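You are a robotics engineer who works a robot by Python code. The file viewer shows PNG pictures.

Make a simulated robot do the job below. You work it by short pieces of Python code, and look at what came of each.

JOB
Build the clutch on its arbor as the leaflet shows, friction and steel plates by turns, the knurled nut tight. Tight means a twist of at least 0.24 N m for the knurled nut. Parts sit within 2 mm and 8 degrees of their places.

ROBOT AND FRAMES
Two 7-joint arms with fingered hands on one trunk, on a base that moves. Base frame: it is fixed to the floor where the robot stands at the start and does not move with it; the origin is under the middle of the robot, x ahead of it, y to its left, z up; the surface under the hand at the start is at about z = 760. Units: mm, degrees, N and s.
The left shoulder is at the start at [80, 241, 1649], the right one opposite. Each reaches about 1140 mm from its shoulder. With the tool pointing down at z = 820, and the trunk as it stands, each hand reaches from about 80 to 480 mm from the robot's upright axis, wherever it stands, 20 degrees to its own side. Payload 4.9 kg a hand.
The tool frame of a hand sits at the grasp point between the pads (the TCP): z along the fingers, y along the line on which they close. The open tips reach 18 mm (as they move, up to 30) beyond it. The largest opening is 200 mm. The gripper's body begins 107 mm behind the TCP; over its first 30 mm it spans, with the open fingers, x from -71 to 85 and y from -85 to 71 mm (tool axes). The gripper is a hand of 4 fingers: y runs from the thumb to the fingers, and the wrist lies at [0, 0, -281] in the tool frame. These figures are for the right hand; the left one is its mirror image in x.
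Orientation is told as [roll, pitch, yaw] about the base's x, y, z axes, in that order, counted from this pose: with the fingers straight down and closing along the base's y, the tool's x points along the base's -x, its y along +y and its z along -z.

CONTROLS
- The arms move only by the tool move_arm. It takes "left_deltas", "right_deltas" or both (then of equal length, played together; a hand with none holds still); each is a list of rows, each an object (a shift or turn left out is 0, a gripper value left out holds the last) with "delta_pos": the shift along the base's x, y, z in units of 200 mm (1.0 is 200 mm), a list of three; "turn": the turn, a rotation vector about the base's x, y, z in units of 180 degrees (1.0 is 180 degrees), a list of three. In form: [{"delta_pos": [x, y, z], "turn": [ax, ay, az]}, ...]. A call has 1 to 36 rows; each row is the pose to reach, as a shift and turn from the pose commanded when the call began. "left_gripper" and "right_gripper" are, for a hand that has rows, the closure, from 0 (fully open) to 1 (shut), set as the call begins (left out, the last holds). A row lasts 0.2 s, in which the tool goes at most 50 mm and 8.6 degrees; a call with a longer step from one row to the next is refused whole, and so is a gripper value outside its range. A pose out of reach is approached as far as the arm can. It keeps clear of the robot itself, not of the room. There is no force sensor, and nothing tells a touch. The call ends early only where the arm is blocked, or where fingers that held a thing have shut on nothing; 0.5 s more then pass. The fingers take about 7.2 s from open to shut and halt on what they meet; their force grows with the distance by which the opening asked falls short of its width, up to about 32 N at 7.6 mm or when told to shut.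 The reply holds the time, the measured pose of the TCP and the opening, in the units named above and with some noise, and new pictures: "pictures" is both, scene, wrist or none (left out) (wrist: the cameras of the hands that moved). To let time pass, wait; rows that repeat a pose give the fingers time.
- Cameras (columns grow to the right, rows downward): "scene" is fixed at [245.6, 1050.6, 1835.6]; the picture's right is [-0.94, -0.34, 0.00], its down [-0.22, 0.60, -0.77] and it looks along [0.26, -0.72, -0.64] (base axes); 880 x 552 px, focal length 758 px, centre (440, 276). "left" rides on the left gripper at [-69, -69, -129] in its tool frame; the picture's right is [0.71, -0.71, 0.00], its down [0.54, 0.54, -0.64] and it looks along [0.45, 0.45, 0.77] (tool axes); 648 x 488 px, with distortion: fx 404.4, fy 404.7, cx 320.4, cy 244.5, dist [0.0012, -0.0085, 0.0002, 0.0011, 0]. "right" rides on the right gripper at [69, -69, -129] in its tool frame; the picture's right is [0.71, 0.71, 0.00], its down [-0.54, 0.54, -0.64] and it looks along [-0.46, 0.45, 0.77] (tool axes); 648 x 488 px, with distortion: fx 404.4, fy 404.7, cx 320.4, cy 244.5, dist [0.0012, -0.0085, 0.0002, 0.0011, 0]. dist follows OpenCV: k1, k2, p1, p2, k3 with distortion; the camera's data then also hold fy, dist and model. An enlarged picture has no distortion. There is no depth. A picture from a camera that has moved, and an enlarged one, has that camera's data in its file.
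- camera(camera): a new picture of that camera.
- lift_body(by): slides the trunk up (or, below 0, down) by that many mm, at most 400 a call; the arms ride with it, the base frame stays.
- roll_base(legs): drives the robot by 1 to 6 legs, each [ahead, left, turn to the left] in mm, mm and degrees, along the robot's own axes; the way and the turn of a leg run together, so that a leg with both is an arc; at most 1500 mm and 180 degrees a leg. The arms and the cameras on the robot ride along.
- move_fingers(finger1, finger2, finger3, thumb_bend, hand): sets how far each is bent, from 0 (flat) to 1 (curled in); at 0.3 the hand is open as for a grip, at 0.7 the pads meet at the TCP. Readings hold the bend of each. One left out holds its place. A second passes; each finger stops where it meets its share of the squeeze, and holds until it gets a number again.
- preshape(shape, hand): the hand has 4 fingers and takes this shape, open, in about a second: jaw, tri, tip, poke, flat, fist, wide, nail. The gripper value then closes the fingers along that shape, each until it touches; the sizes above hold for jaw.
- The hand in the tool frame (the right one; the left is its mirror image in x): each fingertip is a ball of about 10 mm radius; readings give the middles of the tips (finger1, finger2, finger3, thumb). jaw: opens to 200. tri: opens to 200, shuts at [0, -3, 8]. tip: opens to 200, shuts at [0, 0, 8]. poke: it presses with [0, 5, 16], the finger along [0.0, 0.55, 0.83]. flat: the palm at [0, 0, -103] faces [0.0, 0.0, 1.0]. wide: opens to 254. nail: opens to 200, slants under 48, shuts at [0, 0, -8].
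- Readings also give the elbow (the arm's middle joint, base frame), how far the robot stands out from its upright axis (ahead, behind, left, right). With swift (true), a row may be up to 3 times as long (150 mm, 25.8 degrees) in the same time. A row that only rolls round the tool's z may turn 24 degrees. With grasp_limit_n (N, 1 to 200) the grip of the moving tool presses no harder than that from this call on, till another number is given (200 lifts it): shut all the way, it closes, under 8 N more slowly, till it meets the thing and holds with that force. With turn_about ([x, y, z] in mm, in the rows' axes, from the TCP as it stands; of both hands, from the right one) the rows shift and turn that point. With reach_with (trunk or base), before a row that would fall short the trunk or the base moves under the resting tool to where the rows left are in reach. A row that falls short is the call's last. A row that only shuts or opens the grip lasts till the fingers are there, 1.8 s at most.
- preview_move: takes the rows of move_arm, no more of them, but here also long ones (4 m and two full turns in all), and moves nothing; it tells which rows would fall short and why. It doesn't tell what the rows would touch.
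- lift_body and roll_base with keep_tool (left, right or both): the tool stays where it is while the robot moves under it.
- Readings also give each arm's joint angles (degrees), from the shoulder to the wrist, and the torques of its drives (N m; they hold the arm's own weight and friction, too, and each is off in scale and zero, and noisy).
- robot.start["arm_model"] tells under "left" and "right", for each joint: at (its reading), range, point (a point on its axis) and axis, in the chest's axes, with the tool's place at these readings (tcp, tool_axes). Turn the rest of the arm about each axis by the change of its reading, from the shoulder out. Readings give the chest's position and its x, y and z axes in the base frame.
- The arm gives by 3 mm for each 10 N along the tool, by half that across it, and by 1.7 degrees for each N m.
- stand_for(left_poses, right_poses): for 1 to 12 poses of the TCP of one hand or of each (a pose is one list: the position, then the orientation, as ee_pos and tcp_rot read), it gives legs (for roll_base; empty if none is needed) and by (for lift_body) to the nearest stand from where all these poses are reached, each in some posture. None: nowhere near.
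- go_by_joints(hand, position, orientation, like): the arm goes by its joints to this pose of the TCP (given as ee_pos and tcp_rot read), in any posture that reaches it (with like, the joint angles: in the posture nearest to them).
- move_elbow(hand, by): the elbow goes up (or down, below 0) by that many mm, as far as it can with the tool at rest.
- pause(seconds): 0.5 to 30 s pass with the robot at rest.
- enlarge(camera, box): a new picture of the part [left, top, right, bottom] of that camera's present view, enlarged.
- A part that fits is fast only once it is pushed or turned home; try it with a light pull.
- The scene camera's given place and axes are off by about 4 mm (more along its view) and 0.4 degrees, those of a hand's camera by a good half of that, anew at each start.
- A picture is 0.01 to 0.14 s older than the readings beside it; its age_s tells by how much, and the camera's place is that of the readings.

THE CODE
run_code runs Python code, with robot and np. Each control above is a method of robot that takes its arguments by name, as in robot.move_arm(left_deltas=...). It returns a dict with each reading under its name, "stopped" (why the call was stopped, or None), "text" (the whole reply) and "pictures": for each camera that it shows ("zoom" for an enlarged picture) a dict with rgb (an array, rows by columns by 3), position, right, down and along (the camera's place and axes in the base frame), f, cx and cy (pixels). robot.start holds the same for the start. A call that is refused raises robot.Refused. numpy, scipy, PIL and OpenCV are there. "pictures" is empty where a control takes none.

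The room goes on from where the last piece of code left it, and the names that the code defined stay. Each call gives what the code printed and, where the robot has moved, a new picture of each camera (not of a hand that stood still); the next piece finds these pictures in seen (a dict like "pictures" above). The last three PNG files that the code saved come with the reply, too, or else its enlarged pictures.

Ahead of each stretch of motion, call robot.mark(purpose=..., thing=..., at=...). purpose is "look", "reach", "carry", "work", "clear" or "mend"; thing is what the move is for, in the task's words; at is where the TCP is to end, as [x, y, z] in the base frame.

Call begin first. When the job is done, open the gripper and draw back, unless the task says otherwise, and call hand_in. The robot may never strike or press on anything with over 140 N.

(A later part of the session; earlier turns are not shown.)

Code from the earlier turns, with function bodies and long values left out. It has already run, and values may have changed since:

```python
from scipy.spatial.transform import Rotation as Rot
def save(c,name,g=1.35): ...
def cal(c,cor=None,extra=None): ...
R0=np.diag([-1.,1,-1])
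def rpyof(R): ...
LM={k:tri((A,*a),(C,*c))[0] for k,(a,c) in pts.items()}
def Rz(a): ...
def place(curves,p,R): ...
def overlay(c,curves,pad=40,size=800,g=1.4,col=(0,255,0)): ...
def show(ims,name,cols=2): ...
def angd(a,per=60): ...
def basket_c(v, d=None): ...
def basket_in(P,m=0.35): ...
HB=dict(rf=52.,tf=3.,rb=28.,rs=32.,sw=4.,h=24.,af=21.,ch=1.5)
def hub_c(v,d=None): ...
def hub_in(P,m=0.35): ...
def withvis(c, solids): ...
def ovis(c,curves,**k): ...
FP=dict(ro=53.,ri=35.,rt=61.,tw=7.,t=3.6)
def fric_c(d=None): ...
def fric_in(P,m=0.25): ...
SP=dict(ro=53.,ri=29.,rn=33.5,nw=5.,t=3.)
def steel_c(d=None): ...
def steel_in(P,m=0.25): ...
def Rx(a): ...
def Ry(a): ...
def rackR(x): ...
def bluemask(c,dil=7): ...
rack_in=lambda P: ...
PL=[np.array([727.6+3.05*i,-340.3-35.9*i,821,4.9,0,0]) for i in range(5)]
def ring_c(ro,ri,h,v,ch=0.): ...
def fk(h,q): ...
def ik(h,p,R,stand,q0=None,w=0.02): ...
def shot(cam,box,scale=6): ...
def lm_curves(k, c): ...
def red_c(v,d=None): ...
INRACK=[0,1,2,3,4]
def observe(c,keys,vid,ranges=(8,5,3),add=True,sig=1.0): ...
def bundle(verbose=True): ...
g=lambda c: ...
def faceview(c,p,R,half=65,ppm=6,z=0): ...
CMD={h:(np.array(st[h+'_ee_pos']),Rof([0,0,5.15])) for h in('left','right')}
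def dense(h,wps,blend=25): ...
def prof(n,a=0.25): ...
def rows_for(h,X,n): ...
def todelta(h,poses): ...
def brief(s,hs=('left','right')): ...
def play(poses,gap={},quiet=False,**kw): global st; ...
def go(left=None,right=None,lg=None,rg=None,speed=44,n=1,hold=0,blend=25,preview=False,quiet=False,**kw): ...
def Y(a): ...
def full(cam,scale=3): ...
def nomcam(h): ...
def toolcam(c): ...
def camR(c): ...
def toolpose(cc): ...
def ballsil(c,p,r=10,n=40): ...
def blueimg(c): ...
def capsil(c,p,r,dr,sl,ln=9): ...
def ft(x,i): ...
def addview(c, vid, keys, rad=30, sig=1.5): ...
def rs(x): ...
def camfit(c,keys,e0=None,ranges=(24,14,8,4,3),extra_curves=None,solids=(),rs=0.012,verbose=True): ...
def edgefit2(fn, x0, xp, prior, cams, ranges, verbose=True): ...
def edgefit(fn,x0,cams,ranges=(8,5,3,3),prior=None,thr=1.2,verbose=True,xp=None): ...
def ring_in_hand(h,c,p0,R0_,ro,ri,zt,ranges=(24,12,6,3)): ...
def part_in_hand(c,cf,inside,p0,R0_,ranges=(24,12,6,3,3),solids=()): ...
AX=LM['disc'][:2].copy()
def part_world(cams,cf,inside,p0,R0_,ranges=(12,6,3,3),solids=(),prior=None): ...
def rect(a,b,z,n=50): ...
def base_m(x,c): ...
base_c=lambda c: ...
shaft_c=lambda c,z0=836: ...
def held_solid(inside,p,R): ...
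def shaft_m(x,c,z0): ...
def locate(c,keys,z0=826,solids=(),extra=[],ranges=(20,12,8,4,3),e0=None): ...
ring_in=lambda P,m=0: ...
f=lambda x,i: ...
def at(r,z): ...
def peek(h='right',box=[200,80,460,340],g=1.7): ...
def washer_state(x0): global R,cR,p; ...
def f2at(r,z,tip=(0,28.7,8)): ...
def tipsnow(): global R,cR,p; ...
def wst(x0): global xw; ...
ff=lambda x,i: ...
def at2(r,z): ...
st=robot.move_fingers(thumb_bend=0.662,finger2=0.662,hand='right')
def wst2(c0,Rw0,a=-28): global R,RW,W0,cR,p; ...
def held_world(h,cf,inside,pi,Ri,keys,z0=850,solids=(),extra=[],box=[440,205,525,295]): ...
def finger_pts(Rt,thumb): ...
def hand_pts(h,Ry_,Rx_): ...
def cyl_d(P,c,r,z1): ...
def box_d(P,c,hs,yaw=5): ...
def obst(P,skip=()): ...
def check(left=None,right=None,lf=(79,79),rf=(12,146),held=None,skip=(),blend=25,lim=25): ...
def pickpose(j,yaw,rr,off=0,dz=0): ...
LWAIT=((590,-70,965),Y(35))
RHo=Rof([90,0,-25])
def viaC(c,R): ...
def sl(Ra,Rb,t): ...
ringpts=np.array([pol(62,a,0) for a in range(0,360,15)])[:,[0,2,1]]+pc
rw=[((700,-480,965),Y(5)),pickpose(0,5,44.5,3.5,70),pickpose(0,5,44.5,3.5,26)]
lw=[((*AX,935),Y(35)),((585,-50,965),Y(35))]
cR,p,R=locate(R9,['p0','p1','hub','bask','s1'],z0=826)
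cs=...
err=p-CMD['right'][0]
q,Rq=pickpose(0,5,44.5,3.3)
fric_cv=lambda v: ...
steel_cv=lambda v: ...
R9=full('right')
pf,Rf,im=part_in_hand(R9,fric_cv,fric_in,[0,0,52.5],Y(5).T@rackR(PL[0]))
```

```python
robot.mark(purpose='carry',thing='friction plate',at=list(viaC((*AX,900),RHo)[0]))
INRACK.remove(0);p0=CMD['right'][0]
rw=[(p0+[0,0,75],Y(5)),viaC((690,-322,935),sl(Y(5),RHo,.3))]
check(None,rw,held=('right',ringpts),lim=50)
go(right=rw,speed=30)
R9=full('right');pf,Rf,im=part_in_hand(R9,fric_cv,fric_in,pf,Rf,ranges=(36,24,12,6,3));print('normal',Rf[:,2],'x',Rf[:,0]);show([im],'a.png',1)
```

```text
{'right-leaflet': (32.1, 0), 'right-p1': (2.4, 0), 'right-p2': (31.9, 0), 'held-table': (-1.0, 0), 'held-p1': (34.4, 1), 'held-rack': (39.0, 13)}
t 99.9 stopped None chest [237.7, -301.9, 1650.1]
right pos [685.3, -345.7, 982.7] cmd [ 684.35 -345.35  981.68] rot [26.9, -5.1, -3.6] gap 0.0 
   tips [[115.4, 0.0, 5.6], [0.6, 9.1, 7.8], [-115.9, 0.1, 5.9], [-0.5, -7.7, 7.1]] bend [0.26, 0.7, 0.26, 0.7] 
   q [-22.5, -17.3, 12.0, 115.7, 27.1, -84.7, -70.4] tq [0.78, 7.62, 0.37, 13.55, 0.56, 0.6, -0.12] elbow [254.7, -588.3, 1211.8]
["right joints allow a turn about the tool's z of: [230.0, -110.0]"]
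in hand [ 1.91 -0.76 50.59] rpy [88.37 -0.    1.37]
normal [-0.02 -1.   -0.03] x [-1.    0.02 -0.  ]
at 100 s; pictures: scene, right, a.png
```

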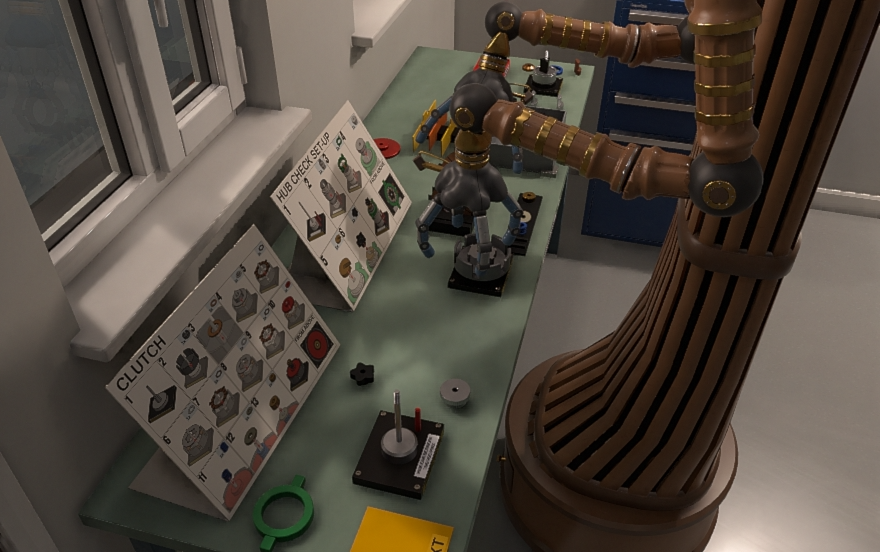

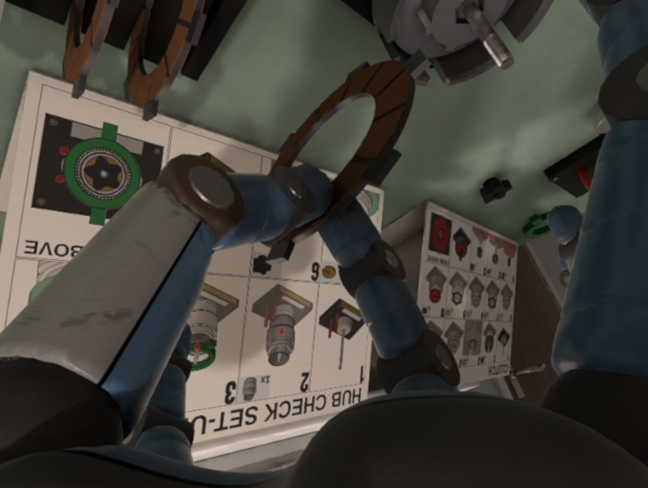

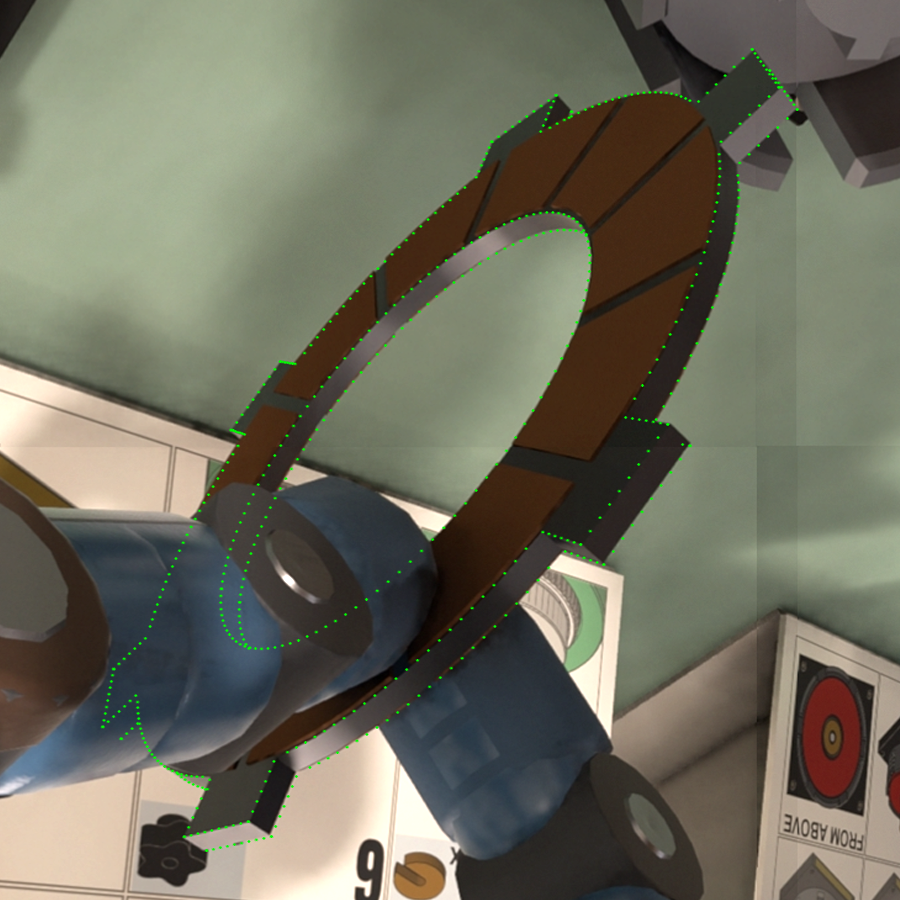

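```python
import inspect
print(HB,FP,SP,LM.keys())
check(right=[viaC((*AX,925),RHo),viaC((*AX,900),RHo)],held=('right',ringpts))
s=robot.camera(camera='scene')['pictures']['scene'];save(s,'s.png')
```

```text
{'rf': 52.9, 'tf': 4.0, 'rb': 28.0, 'rs': 32.45, 'sw': 4.05, 'h': 24.0, 'af': 20.6, 'ch': 0.3} {'ro': 53.8, 'ri': 34.9, 'rt': 61.8, 'tw': 7.1, 't': 3.4} {'ro': 53.0, 'ri': 28.55, 'rn': 33.05, 'nw': 4.55, 't': 2.55} dict_keys(['arbtop', 's1', 's2', 's3', 's4', 'hub', 'bask', 'thr', 'spr', 'wash', 'nut', 'red', 'disc', 'p0', 'p1', 'p2', 'p3', 'p4'])
{'held-shaft': (19.9, 18)}
at 100 s; pictures: s.png
```

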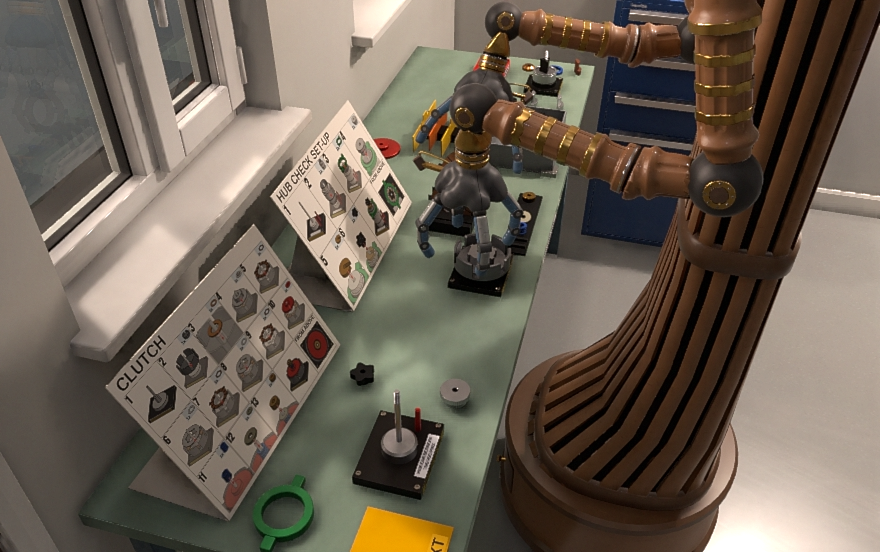

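```python
robot.mark(purpose='carry',thing='friction plate',at=[float(v) for v in viaC((*AX,900),RHo)[0]])
go(right=[viaC((*AX,925),RHo),viaC((*AX,900),RHo)],speed=40)
c=full('right');pf,Rf,im=part_in_hand(c,fric_cv,fric_in,pf,Rf)
l=full('left');save(l,'l.png');a=shot('scene',[420,170,540,300]);save(a,'s.png')
show([im],'a.png',1)
```

```text
t 102.9 stopped None chest [235.4, -302.6, 1649.3]
right pos [582.1, -259.7, 900.9] cmd [ 581.7  -259.63  900.  ] rot [90.0, 0.2, -24.9] gap 0.0 
   tips [[115.4, 0.0, 5.6], [1.0, 8.5, 8.3], [-115.9, 0.1, 5.9], [-0.5, -7.7, 7.1]] bend [0.26, 0.7, 0.26, 0.7] 
   q [-2.4, -22.8, -0.6, 68.0, 114.4, -67.0, -139.7] tq [-0.13, -0.43, -0.58, 9.25, 0.87, -1.4, -0.06] elbow [199.1, -552.8, 1217.0]
["right joints allow a turn about the tool's z of: [330.0, -30.0]"]
in hand [ 2.06 -2.26 50.35] rpy [86.46  0.08  1.67]
at 103 s; pictures: scene, right, l.png, s.png, a.png
```

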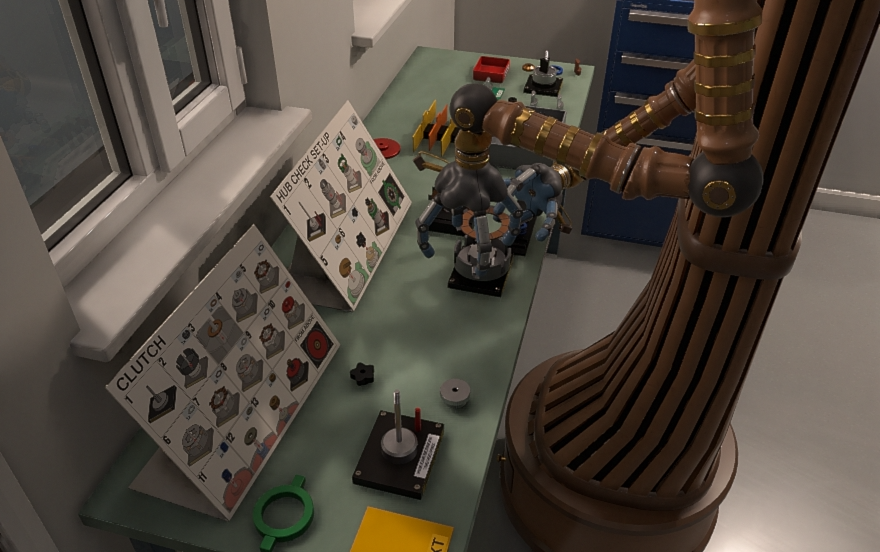

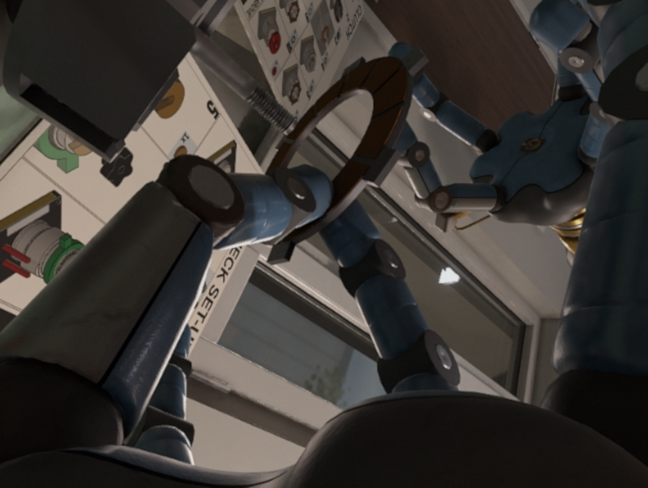

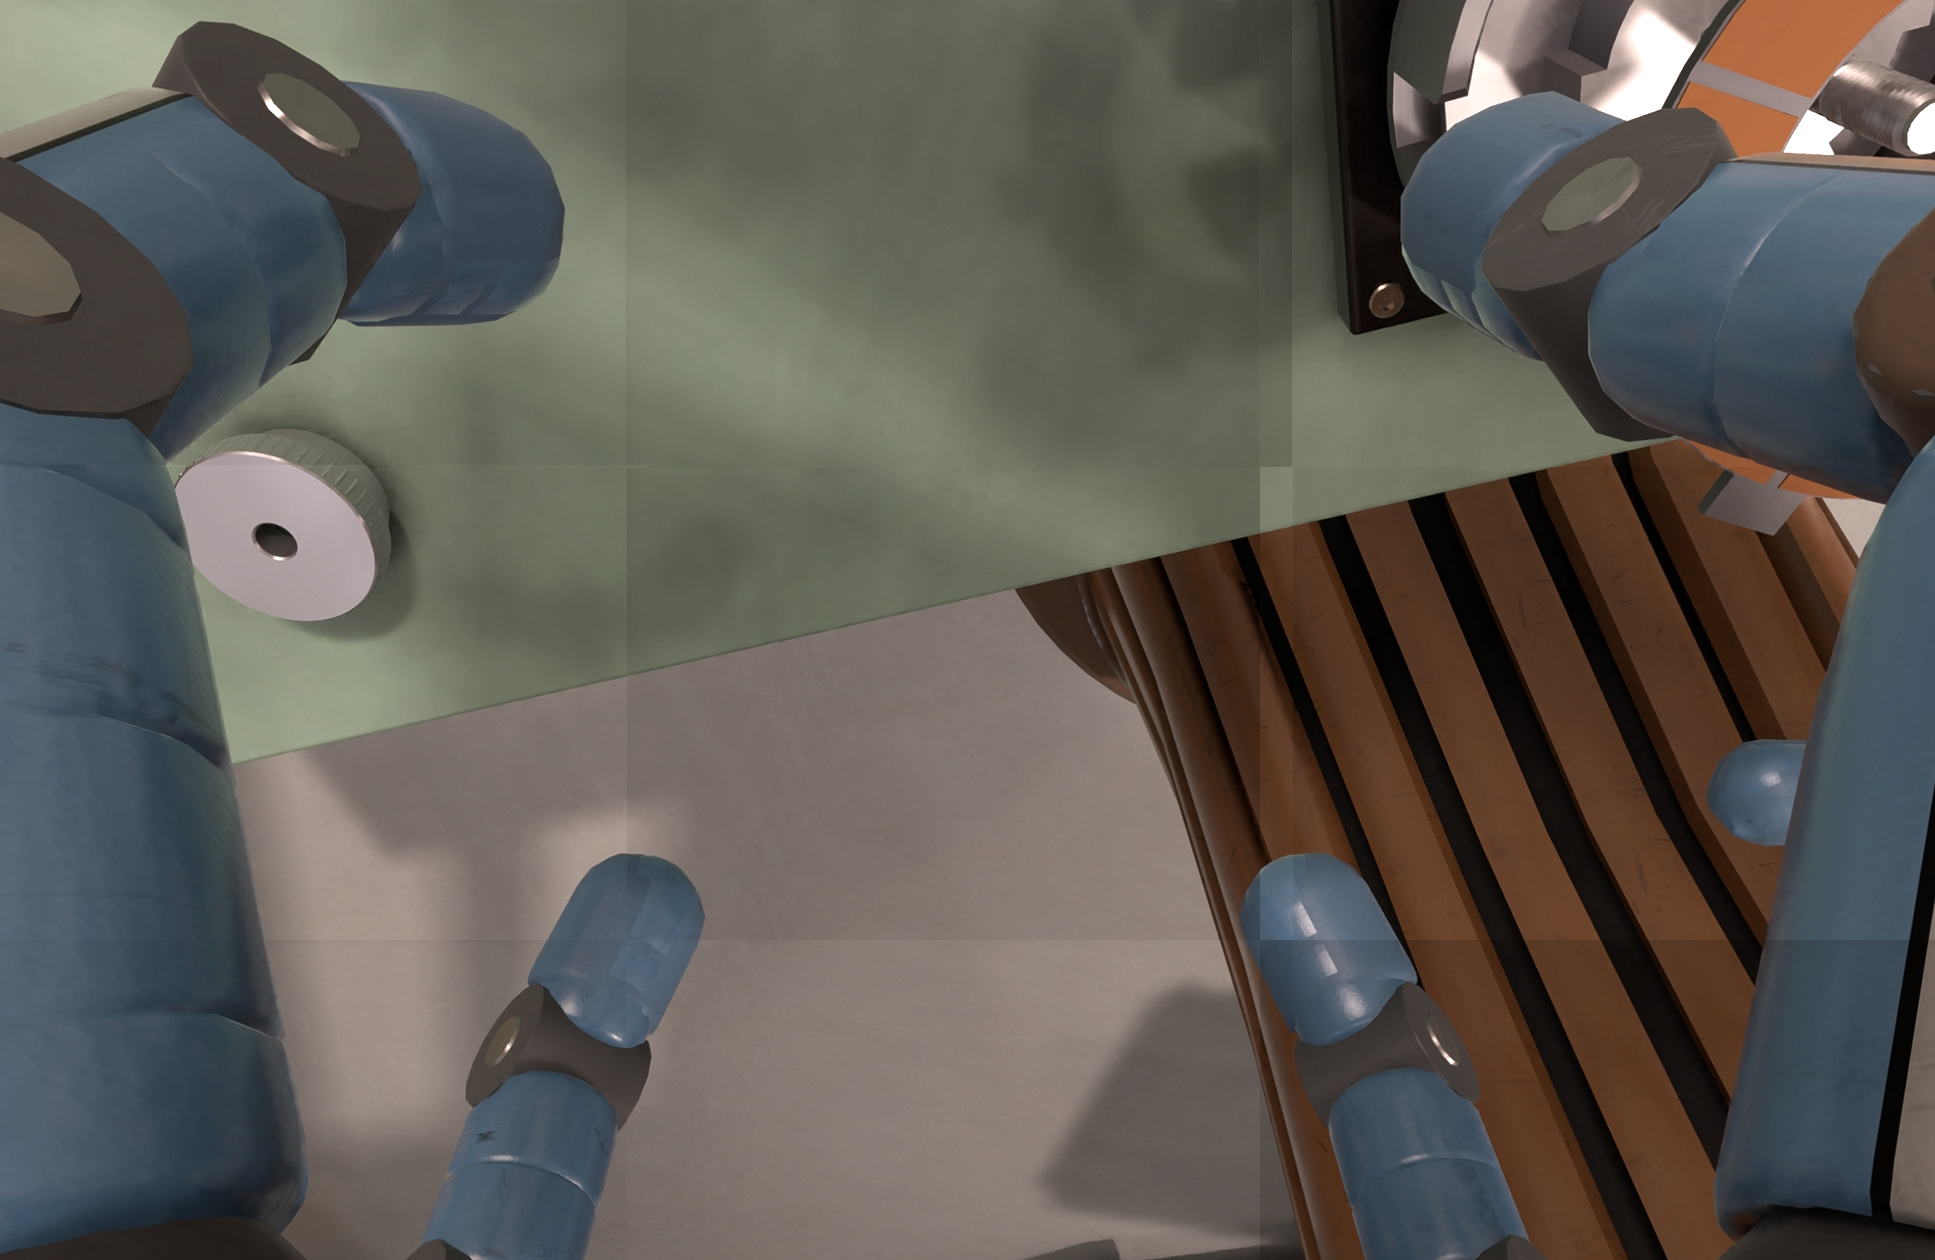

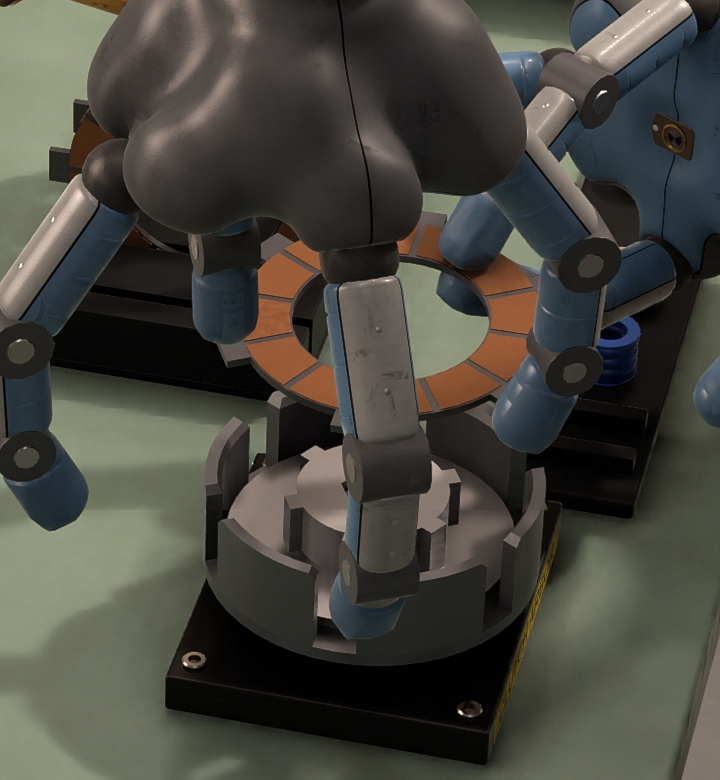

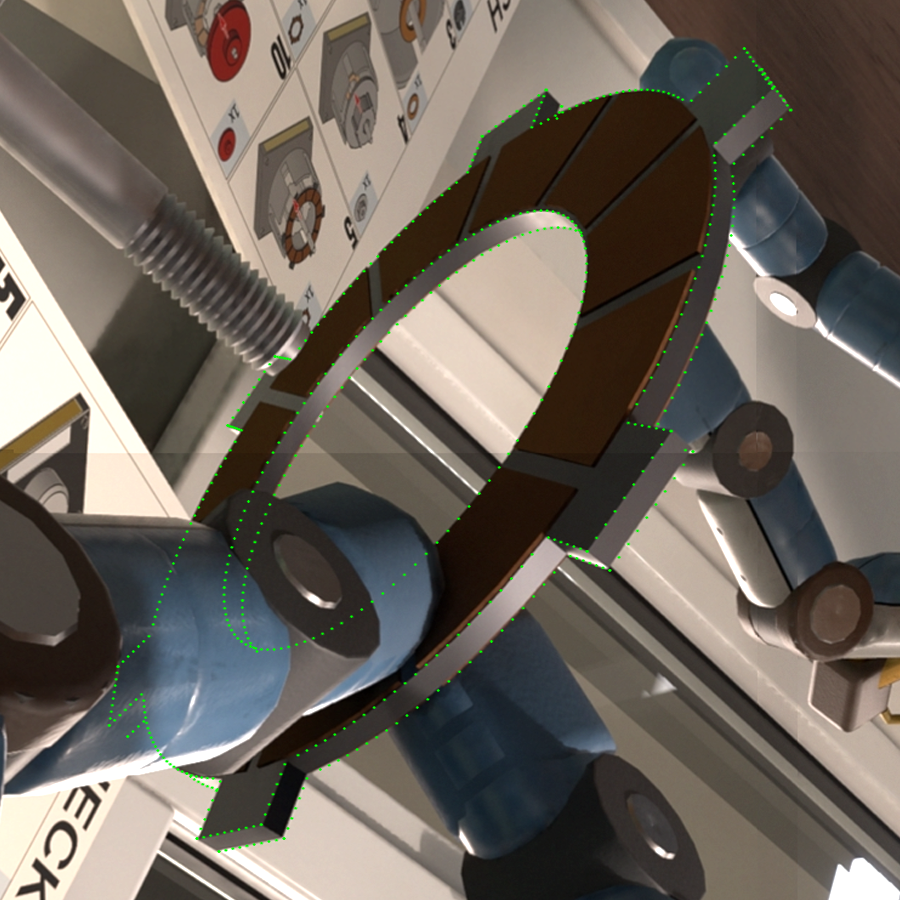

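```python
def flatR(Rw,yaw=35,mod=60):
    a=np.degrees(np.arctan2(Rw[1,0],Rw[0,0]))
    if yaw is not None: a=a-((a-yaw+mod/2)%mod-mod/2)
    return Rz(a) if Rw[2,2]>0 else Rz(a)@Rx(180)
def level(R,pi,Ri,c,yaw=35):
    Rn=flatR(R@Ri,yaw)@Ri.T;return np.array(c)-Rn@pi,Rn
tr=level(CMD['right'][1],pf,Rf,(*AX,900));print(tr[0],rpyof(tr[1]))
wl=[((*AX,965),Y(35)),((*AX,930),Y(35))]
check(left=wl+[((*AX,908),Y(35))],right=[tr],rf=(12,116),held=('right',ringpts))
robot.mark(purpose='reach',thing='friction plate',at=[float(AX[0]),float(AX[1]),908])
go(left=wl,right=[tr],lg=140)
c=full('right');pf,Rf,im=part_in_hand(c,fric_cv,fric_in,pf,Rf)
l=full('left');save(l,'l.png');a=shot('scene',[430,180,535,295]);save(a,'s.png')
```

```text
[ 584.45 -258.59  899.09] [ 93.54   1.67 -24.98]
{'hands': (20.5, 30), 'held-hand': (4.4, 37), 'right-basket': (24.6, 39)}
t 105.0 stopped None chest [235.5, -303.2, 1650.5]
left pos [603.4, -212.5, 929.5] cmd [ 603.88 -212.05  930.  ] rot [-0.1, -0.1, 34.8] gap 139.1 
   tips [[-80.4, -0.2, 9.5], [0.2, 79.7, 7.8], [79.5, -0.3, 8.4], [-0.3, -78.7, 7.9]] bend [0.42, 0.42, 0.42, 0.43] 
   q [-26.2, -14.1, -4.6, 110.5, -1.2, -96.2, 150.2] tq [-0.29, 9.42, -1.27, 11.88, 0.29, 0.26, 0.09] elbow [225.9, -35.8, 1203.9]
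right pos [585.2, -259.7, 898.5] cmd [ 584.45 -258.59  899.09] rot [93.3, 1.7, -24.9] gap 0.0 
   tips [[115.4, 0.0, 5.6], [0.2, 8.9, 8.1], [-115.9, 0.1, 5.9], [-0.5, -7.7, 7.1]] bend [0.26, 0.7, 0.26, 0.7] 
   q [-1.5, -20.5, -1.2, 63.1, 117.2, -70.7, -141.4] tq [0.42, 0.29, -0.95, 8.79, 0.8, -1.5, 0.02] elbow [216.3, -550.7, 1215.3]
["left joints allow a turn about the tool's z of: [350.0, -20.0]", "right joints allow a turn about the tool's z of: [330.0, -30.0]"]
in hand [ 1.57 -2.19 50.64] rpy [86.35 -0.23  1.18]
at 105 s; pictures: scene, right, left, l.png, s.png
```

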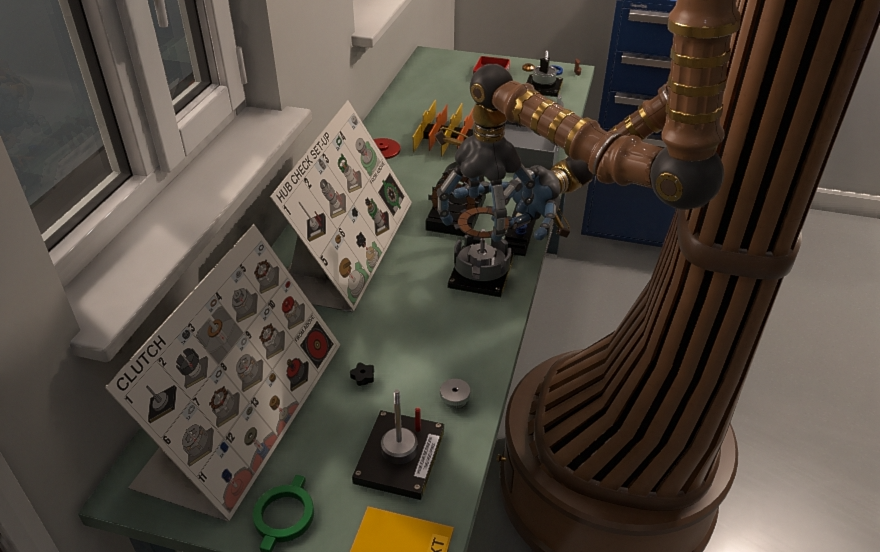

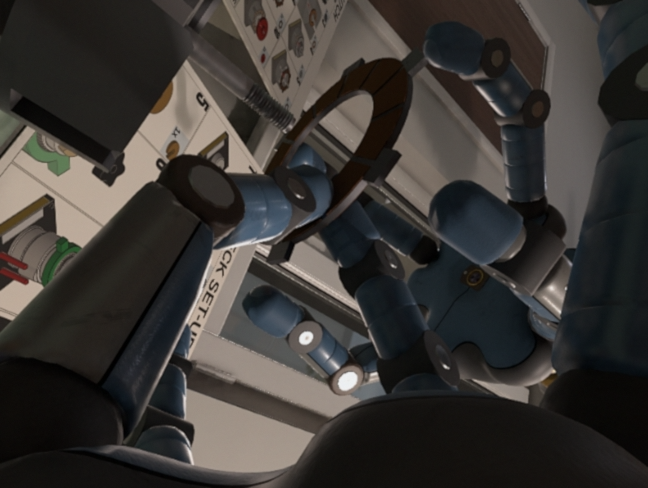

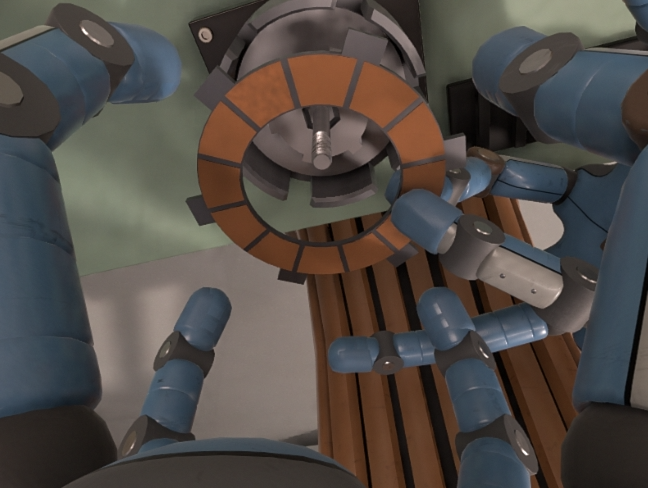

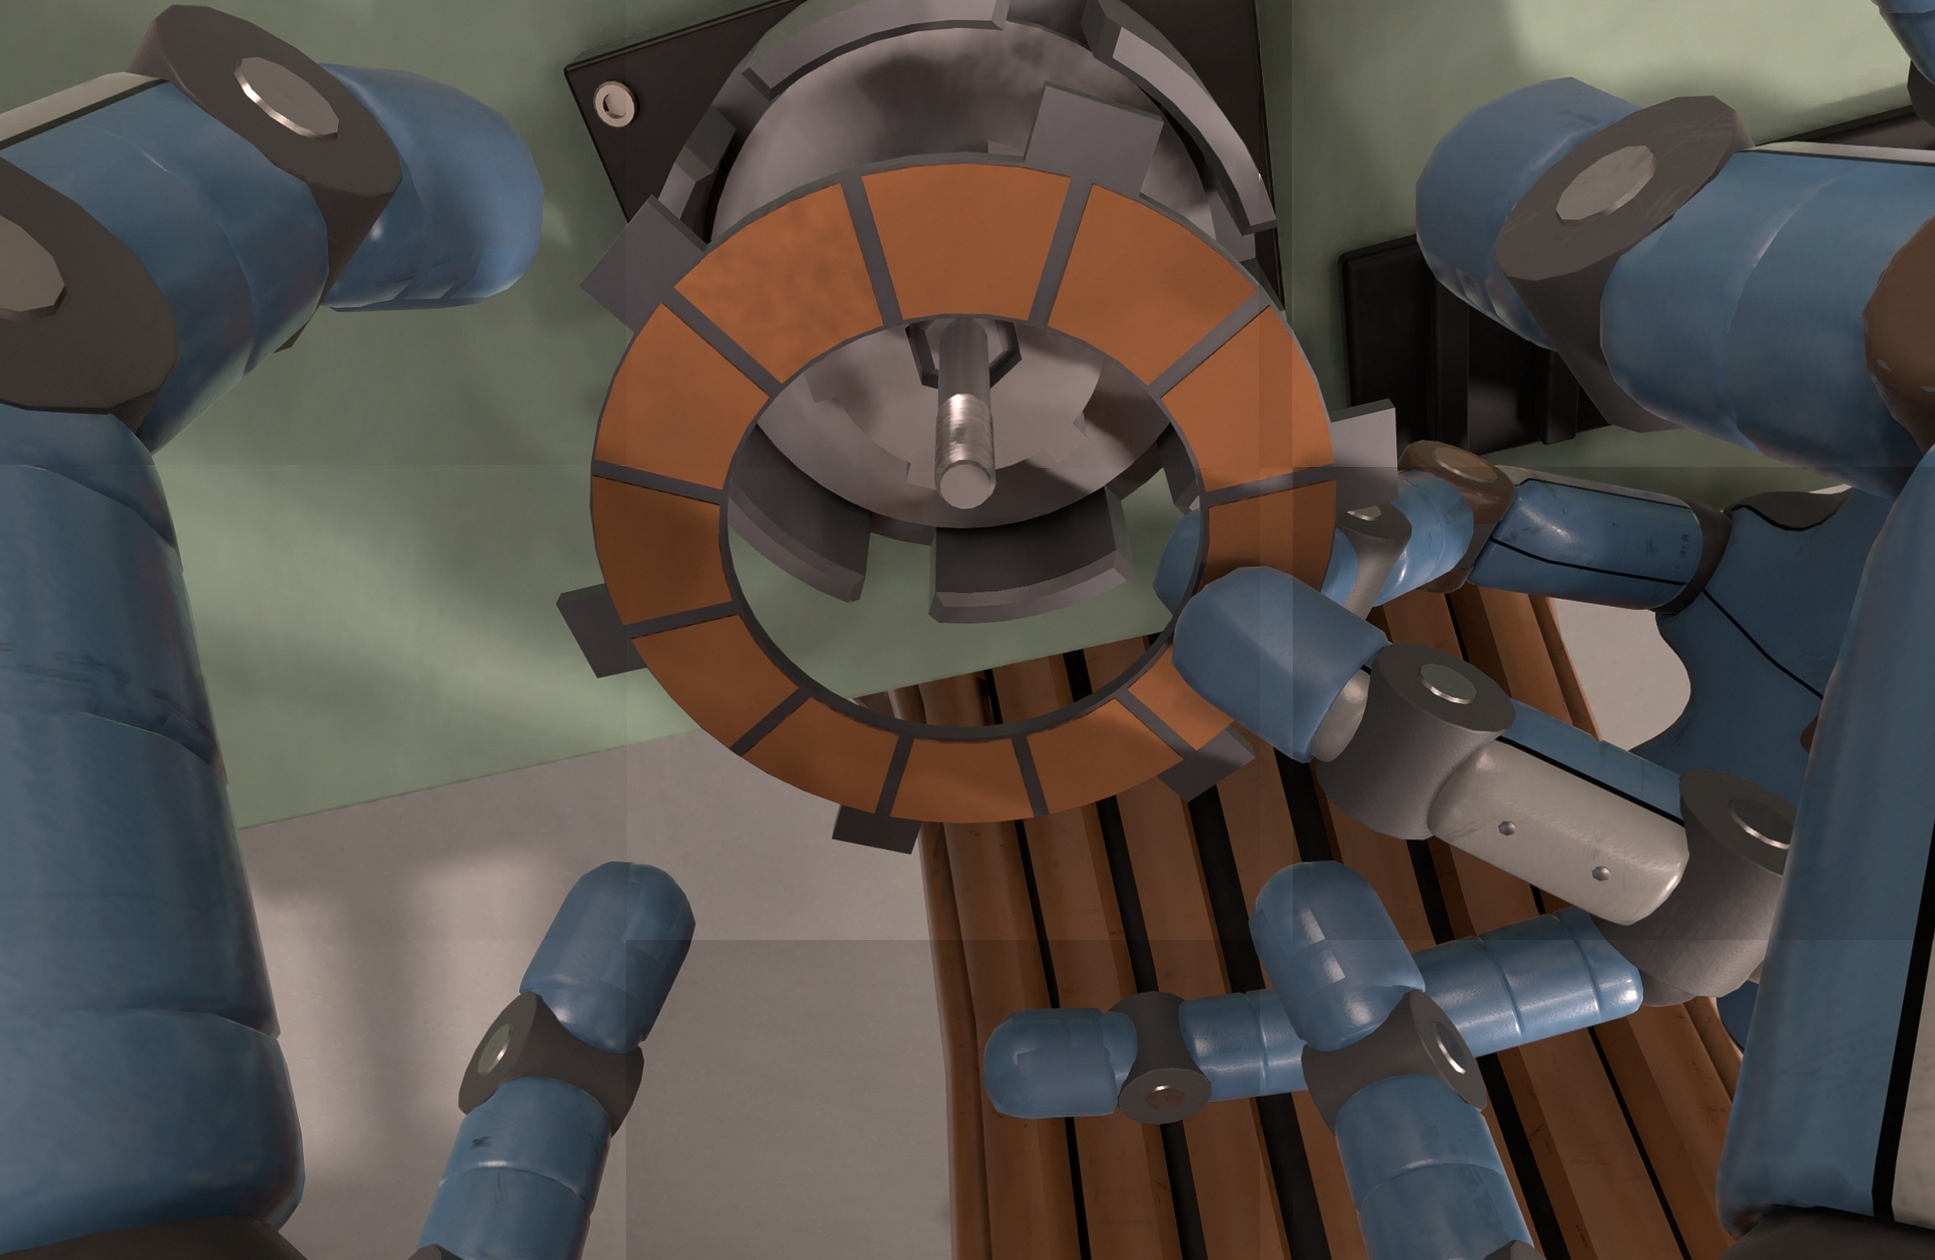

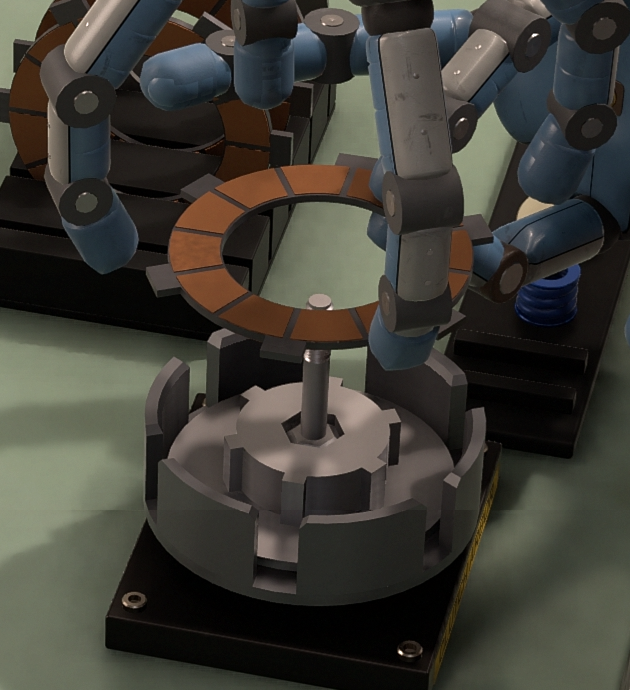

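```python
def rel_left(l,cf,inside,pi,Ri):
    pr,Rr=CMD['right'];pl,Rl=CMD['left']
    p0_=Rl.T@(pr+Rr@pi-pl);R0_=Rl.T@Rr@Ri;print('expected',p0_,Rot.from_matrix(R0@R0_).as_euler('xyz',degrees=True))
    return part_in_hand(l,cf,inside,p0_,R0_)
pL,RL,im=rel_left(l,fric_cv,fric_in,pf,Rf)
p,R=CMD['left']
cc,p,R=locate(l,['bask'],z0=850,solids=[held_solid(fric_in,p+R@pL,R@RL)])
pw_,Rw_,ims=part_world([cc,cal(a)],fric_cv,fric_in,p+R@pL,R@RL)
show(ims,'a.png')
```

```text
expected [-0.5  -0.28 29.92] [179.88   0.5  -60.28]
in hand [-3.04 -0.49 28.24] rpy [179.54   0.9  -60.13]
fit [-0.01 -0.    0.02 -0.93  0.07 -1.49] n [614] med 0.71
left at [ 602.48 -213.46  928.93] [-0.09 -0.07 34.69] err [-1.41 -1.41 -1.07]
world [ 605.08 -212.05  900.29] off axis [1.2 0. ] tilt [-1.09 -0.13] yaw -25.4
at 105 s; pictures: a.png
```

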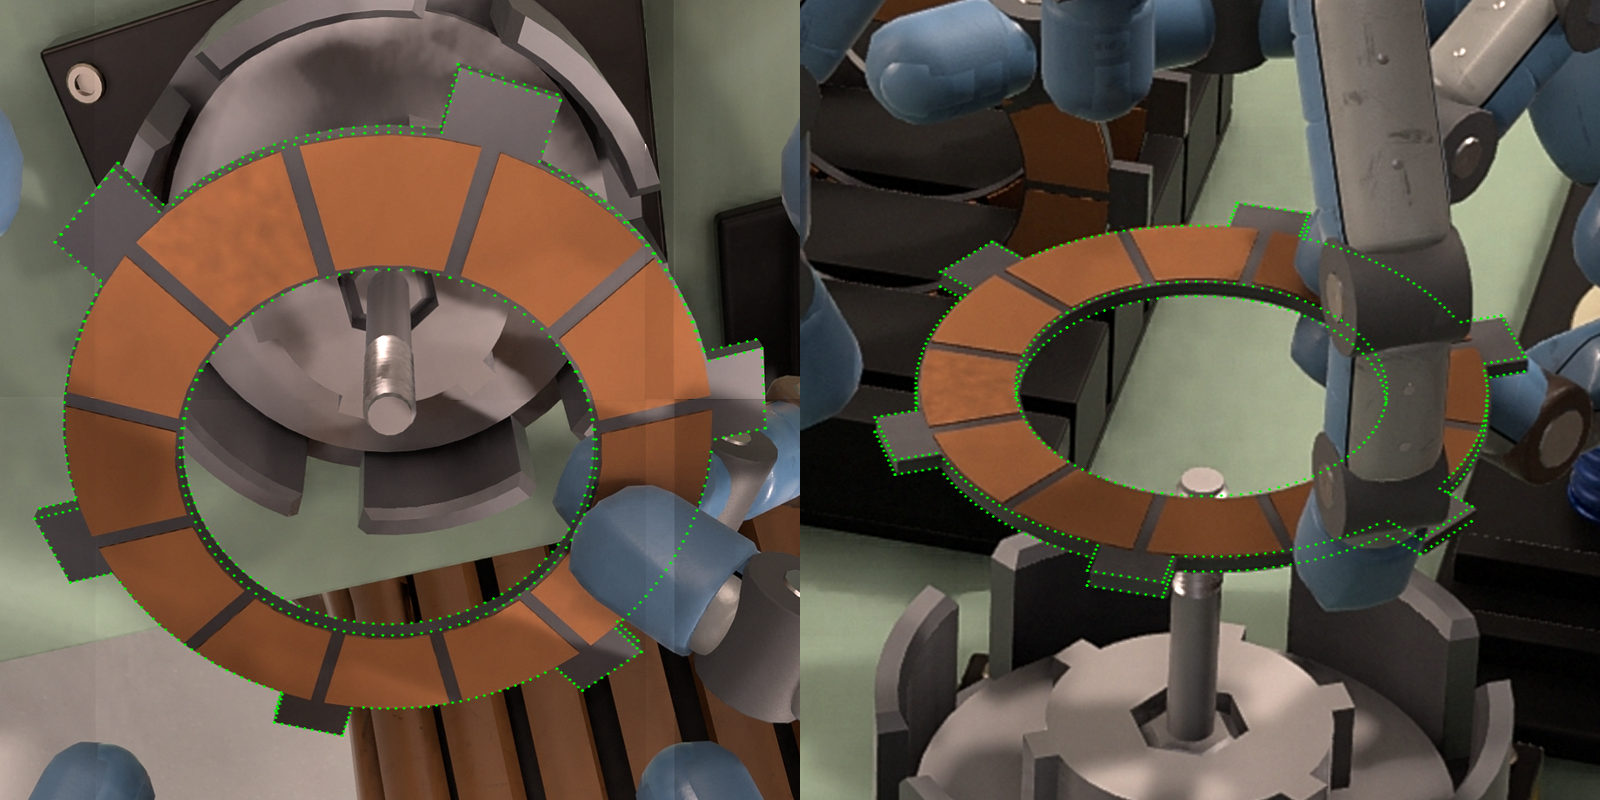

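```python
p,R=CMD['left'];t=p+R@(pL-[0,0,7.8])
go(left=[(t,R)],speed=12,n=3)
go(left=[(t,R)],lg=80,hold=2,grasp_limit_n=8)
l=full('left');pL,RL,im=part_in_hand(l,fric_cv,fric_in,[0,0,7.8],RL);show([im],'a.png',1)
a=shot('scene',[440,190,525,275]);save(a,'s.png')
```

```text
t 105.9 stopped None chest [235.7, -303.2, 1650.5]
left pos [605.5, -212.8, 909.7] cmd [ 606.66 -210.71  909.56] rot [0.0, 0.0, 34.8] gap 139.1 
   tips [[-80.4, -0.2, 9.5], [0.2, 79.7, 7.8], [79.5, -0.3, 8.4], [-0.3, -78.7, 7.9]] bend [0.42, 0.42, 0.42, 0.43] 
   q [-25.9, -13.8, -4.5, 107.5, -1.1, -93.7, 149.9] tq [-0.57, 9.44, -1.62, 12.21, -0.01, 0.38, 0.14] elbow [228.1, -34.8, 1207.6]
["left joints allow a turn about the tool's z of: [350.0, -20.0]"]
t 107.8 stopped None chest [235.7, -303.2, 1650.5]
left pos [603.8, -213.1, 911.4] cmd [ 606.66 -210.71  909.56] rot [-0.4, 0.3, 34.7] gap 92.7 
   tips [[-48.3, -0.4, 6.0], [-0.4, 51.4, 7.5], [63.7, 0.7, 7.6], [0.3, -53.7, 8.3]] bend [0.55, 0.54, 0.49, 0.52] 
   q [-25.9, -13.9, -4.5, 107.8, -0.8, -93.8, 149.7] tq [1.04, 10.08, 1.09, 11.17, -1.66, 0.73, 0.11] elbow [228.0, -35.3, 1207.4]
["left joints allow a turn about the tool's z of: [350.0, -20.0]"]
in hand [ 2.68  1.45 16.41] rpy [179.59   6.47 -60.41]
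at 108 s; pictures: scene, left, a.png, s.png
```

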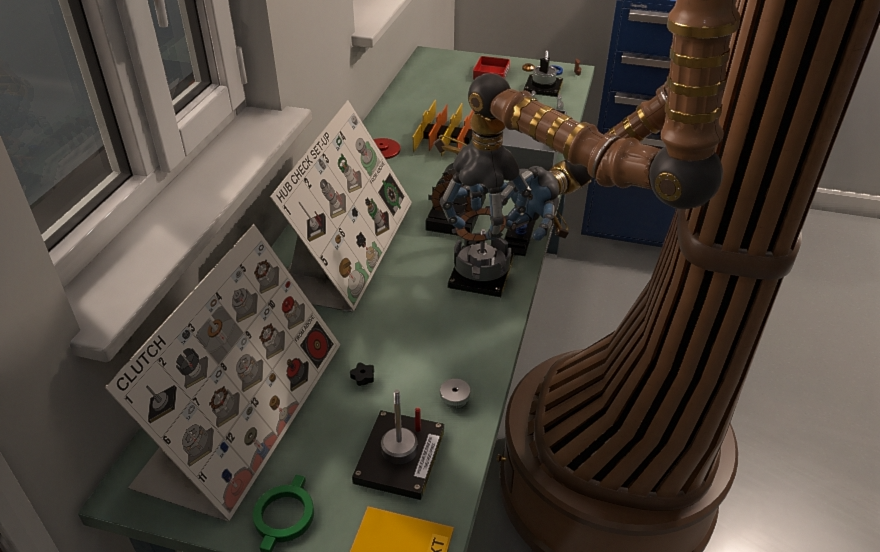

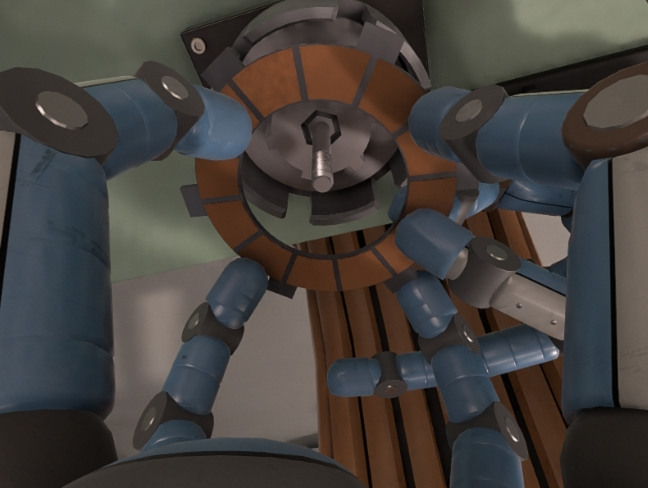

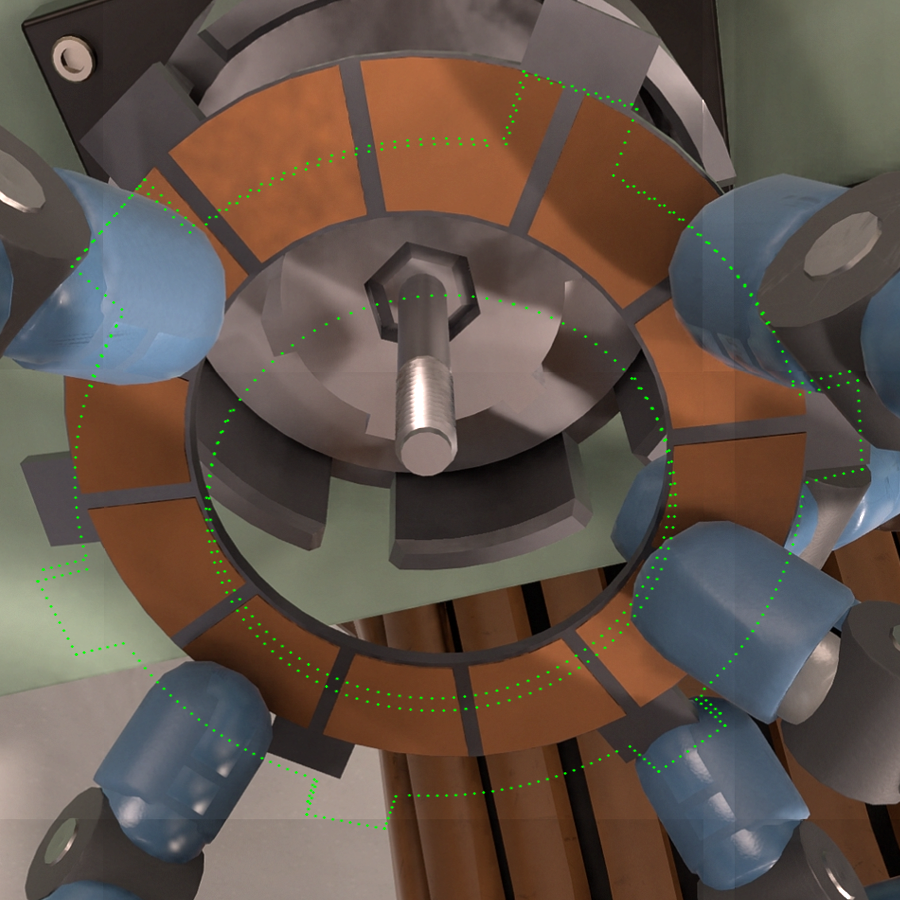

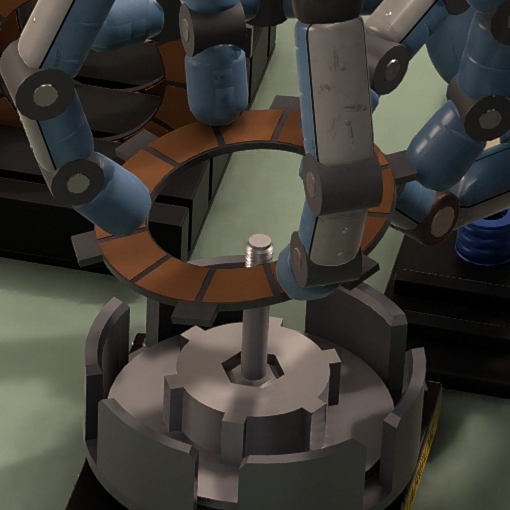

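```python
c=full('right');save(c,'r.png',2.0)
pf2,Rf2,im1=part_in_hand(c,fric_cv,fric_in,pf,Rf,ranges=(60,40,20,8,3))
pf2,Rf2,im1=part_in_hand(c,fric_cv,fric_in,pf2,Rf2)
pL2,RL2,im2=rel_left(l,fric_cv,fric_in,pf2,Rf2)
show([im1,im2],'a.png');brief(st)
```

```text
in hand [-1.77 -1.53 59.89] rpy [79.96 -0.39  2.92]
in hand [-2.19 -0.26 63.07] rpy [78.91 -1.44  2.86]
expected [-10.02   3.03   6.89] [172.48  -1.1  -61.6 ]
in hand [-9.83  2.75  7.57] rpy [175.63  -0.08 -61.84]
t 107.8 stopped None chest [235.7, -303.2, 1650.5]
left pos [603.8, -213.1, 911.4] cmd [ 606.66 -210.71  909.56] rot [-0.4, 0.3, 34.7] gap 92.7 
   tips [[-48.3, -0.4, 6.0], [-0.4, 51.4, 7.5], [63.7, 0.7, 7.6], [0.3, -53.7, 8.3]] bend [0.55, 0.54, 0.49, 0.52] 
   q [-25.9, -13.9, -4.5, 107.8, -0.8, -93.8, 149.7] tq [1.04, 10.08, 1.09, 11.17, -1.66, 0.73, 0.11] elbow [228.0, -35.3, 1207.4]
right pos [587.6, -260.1, 899.0] cmd [ 584.45 -258.59  899.09] rot [93.6, 1.7, -25.1] gap 0.0 
   tips [[115.4, 0.0, 5.6], [0.2, 8.9, 8.1], [-115.9, 0.1, 5.9], [-0.5, -7.7, 7.1]] bend [0.26, 0.7, 0.26, 0.7] 
   q [-1.3, -19.9, -1.4, 62.2, 117.7, -71.1, -142.0] tq [0.41, -2.38, -0.68, 9.05, 0.96, -2.76, 0.02] elbow [225.4, -548.6, 1213.5]
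["left joints allow a turn about the tool's z of: [350.0, -20.0]"]
at 108 s; pictures: r.png, a.png
```

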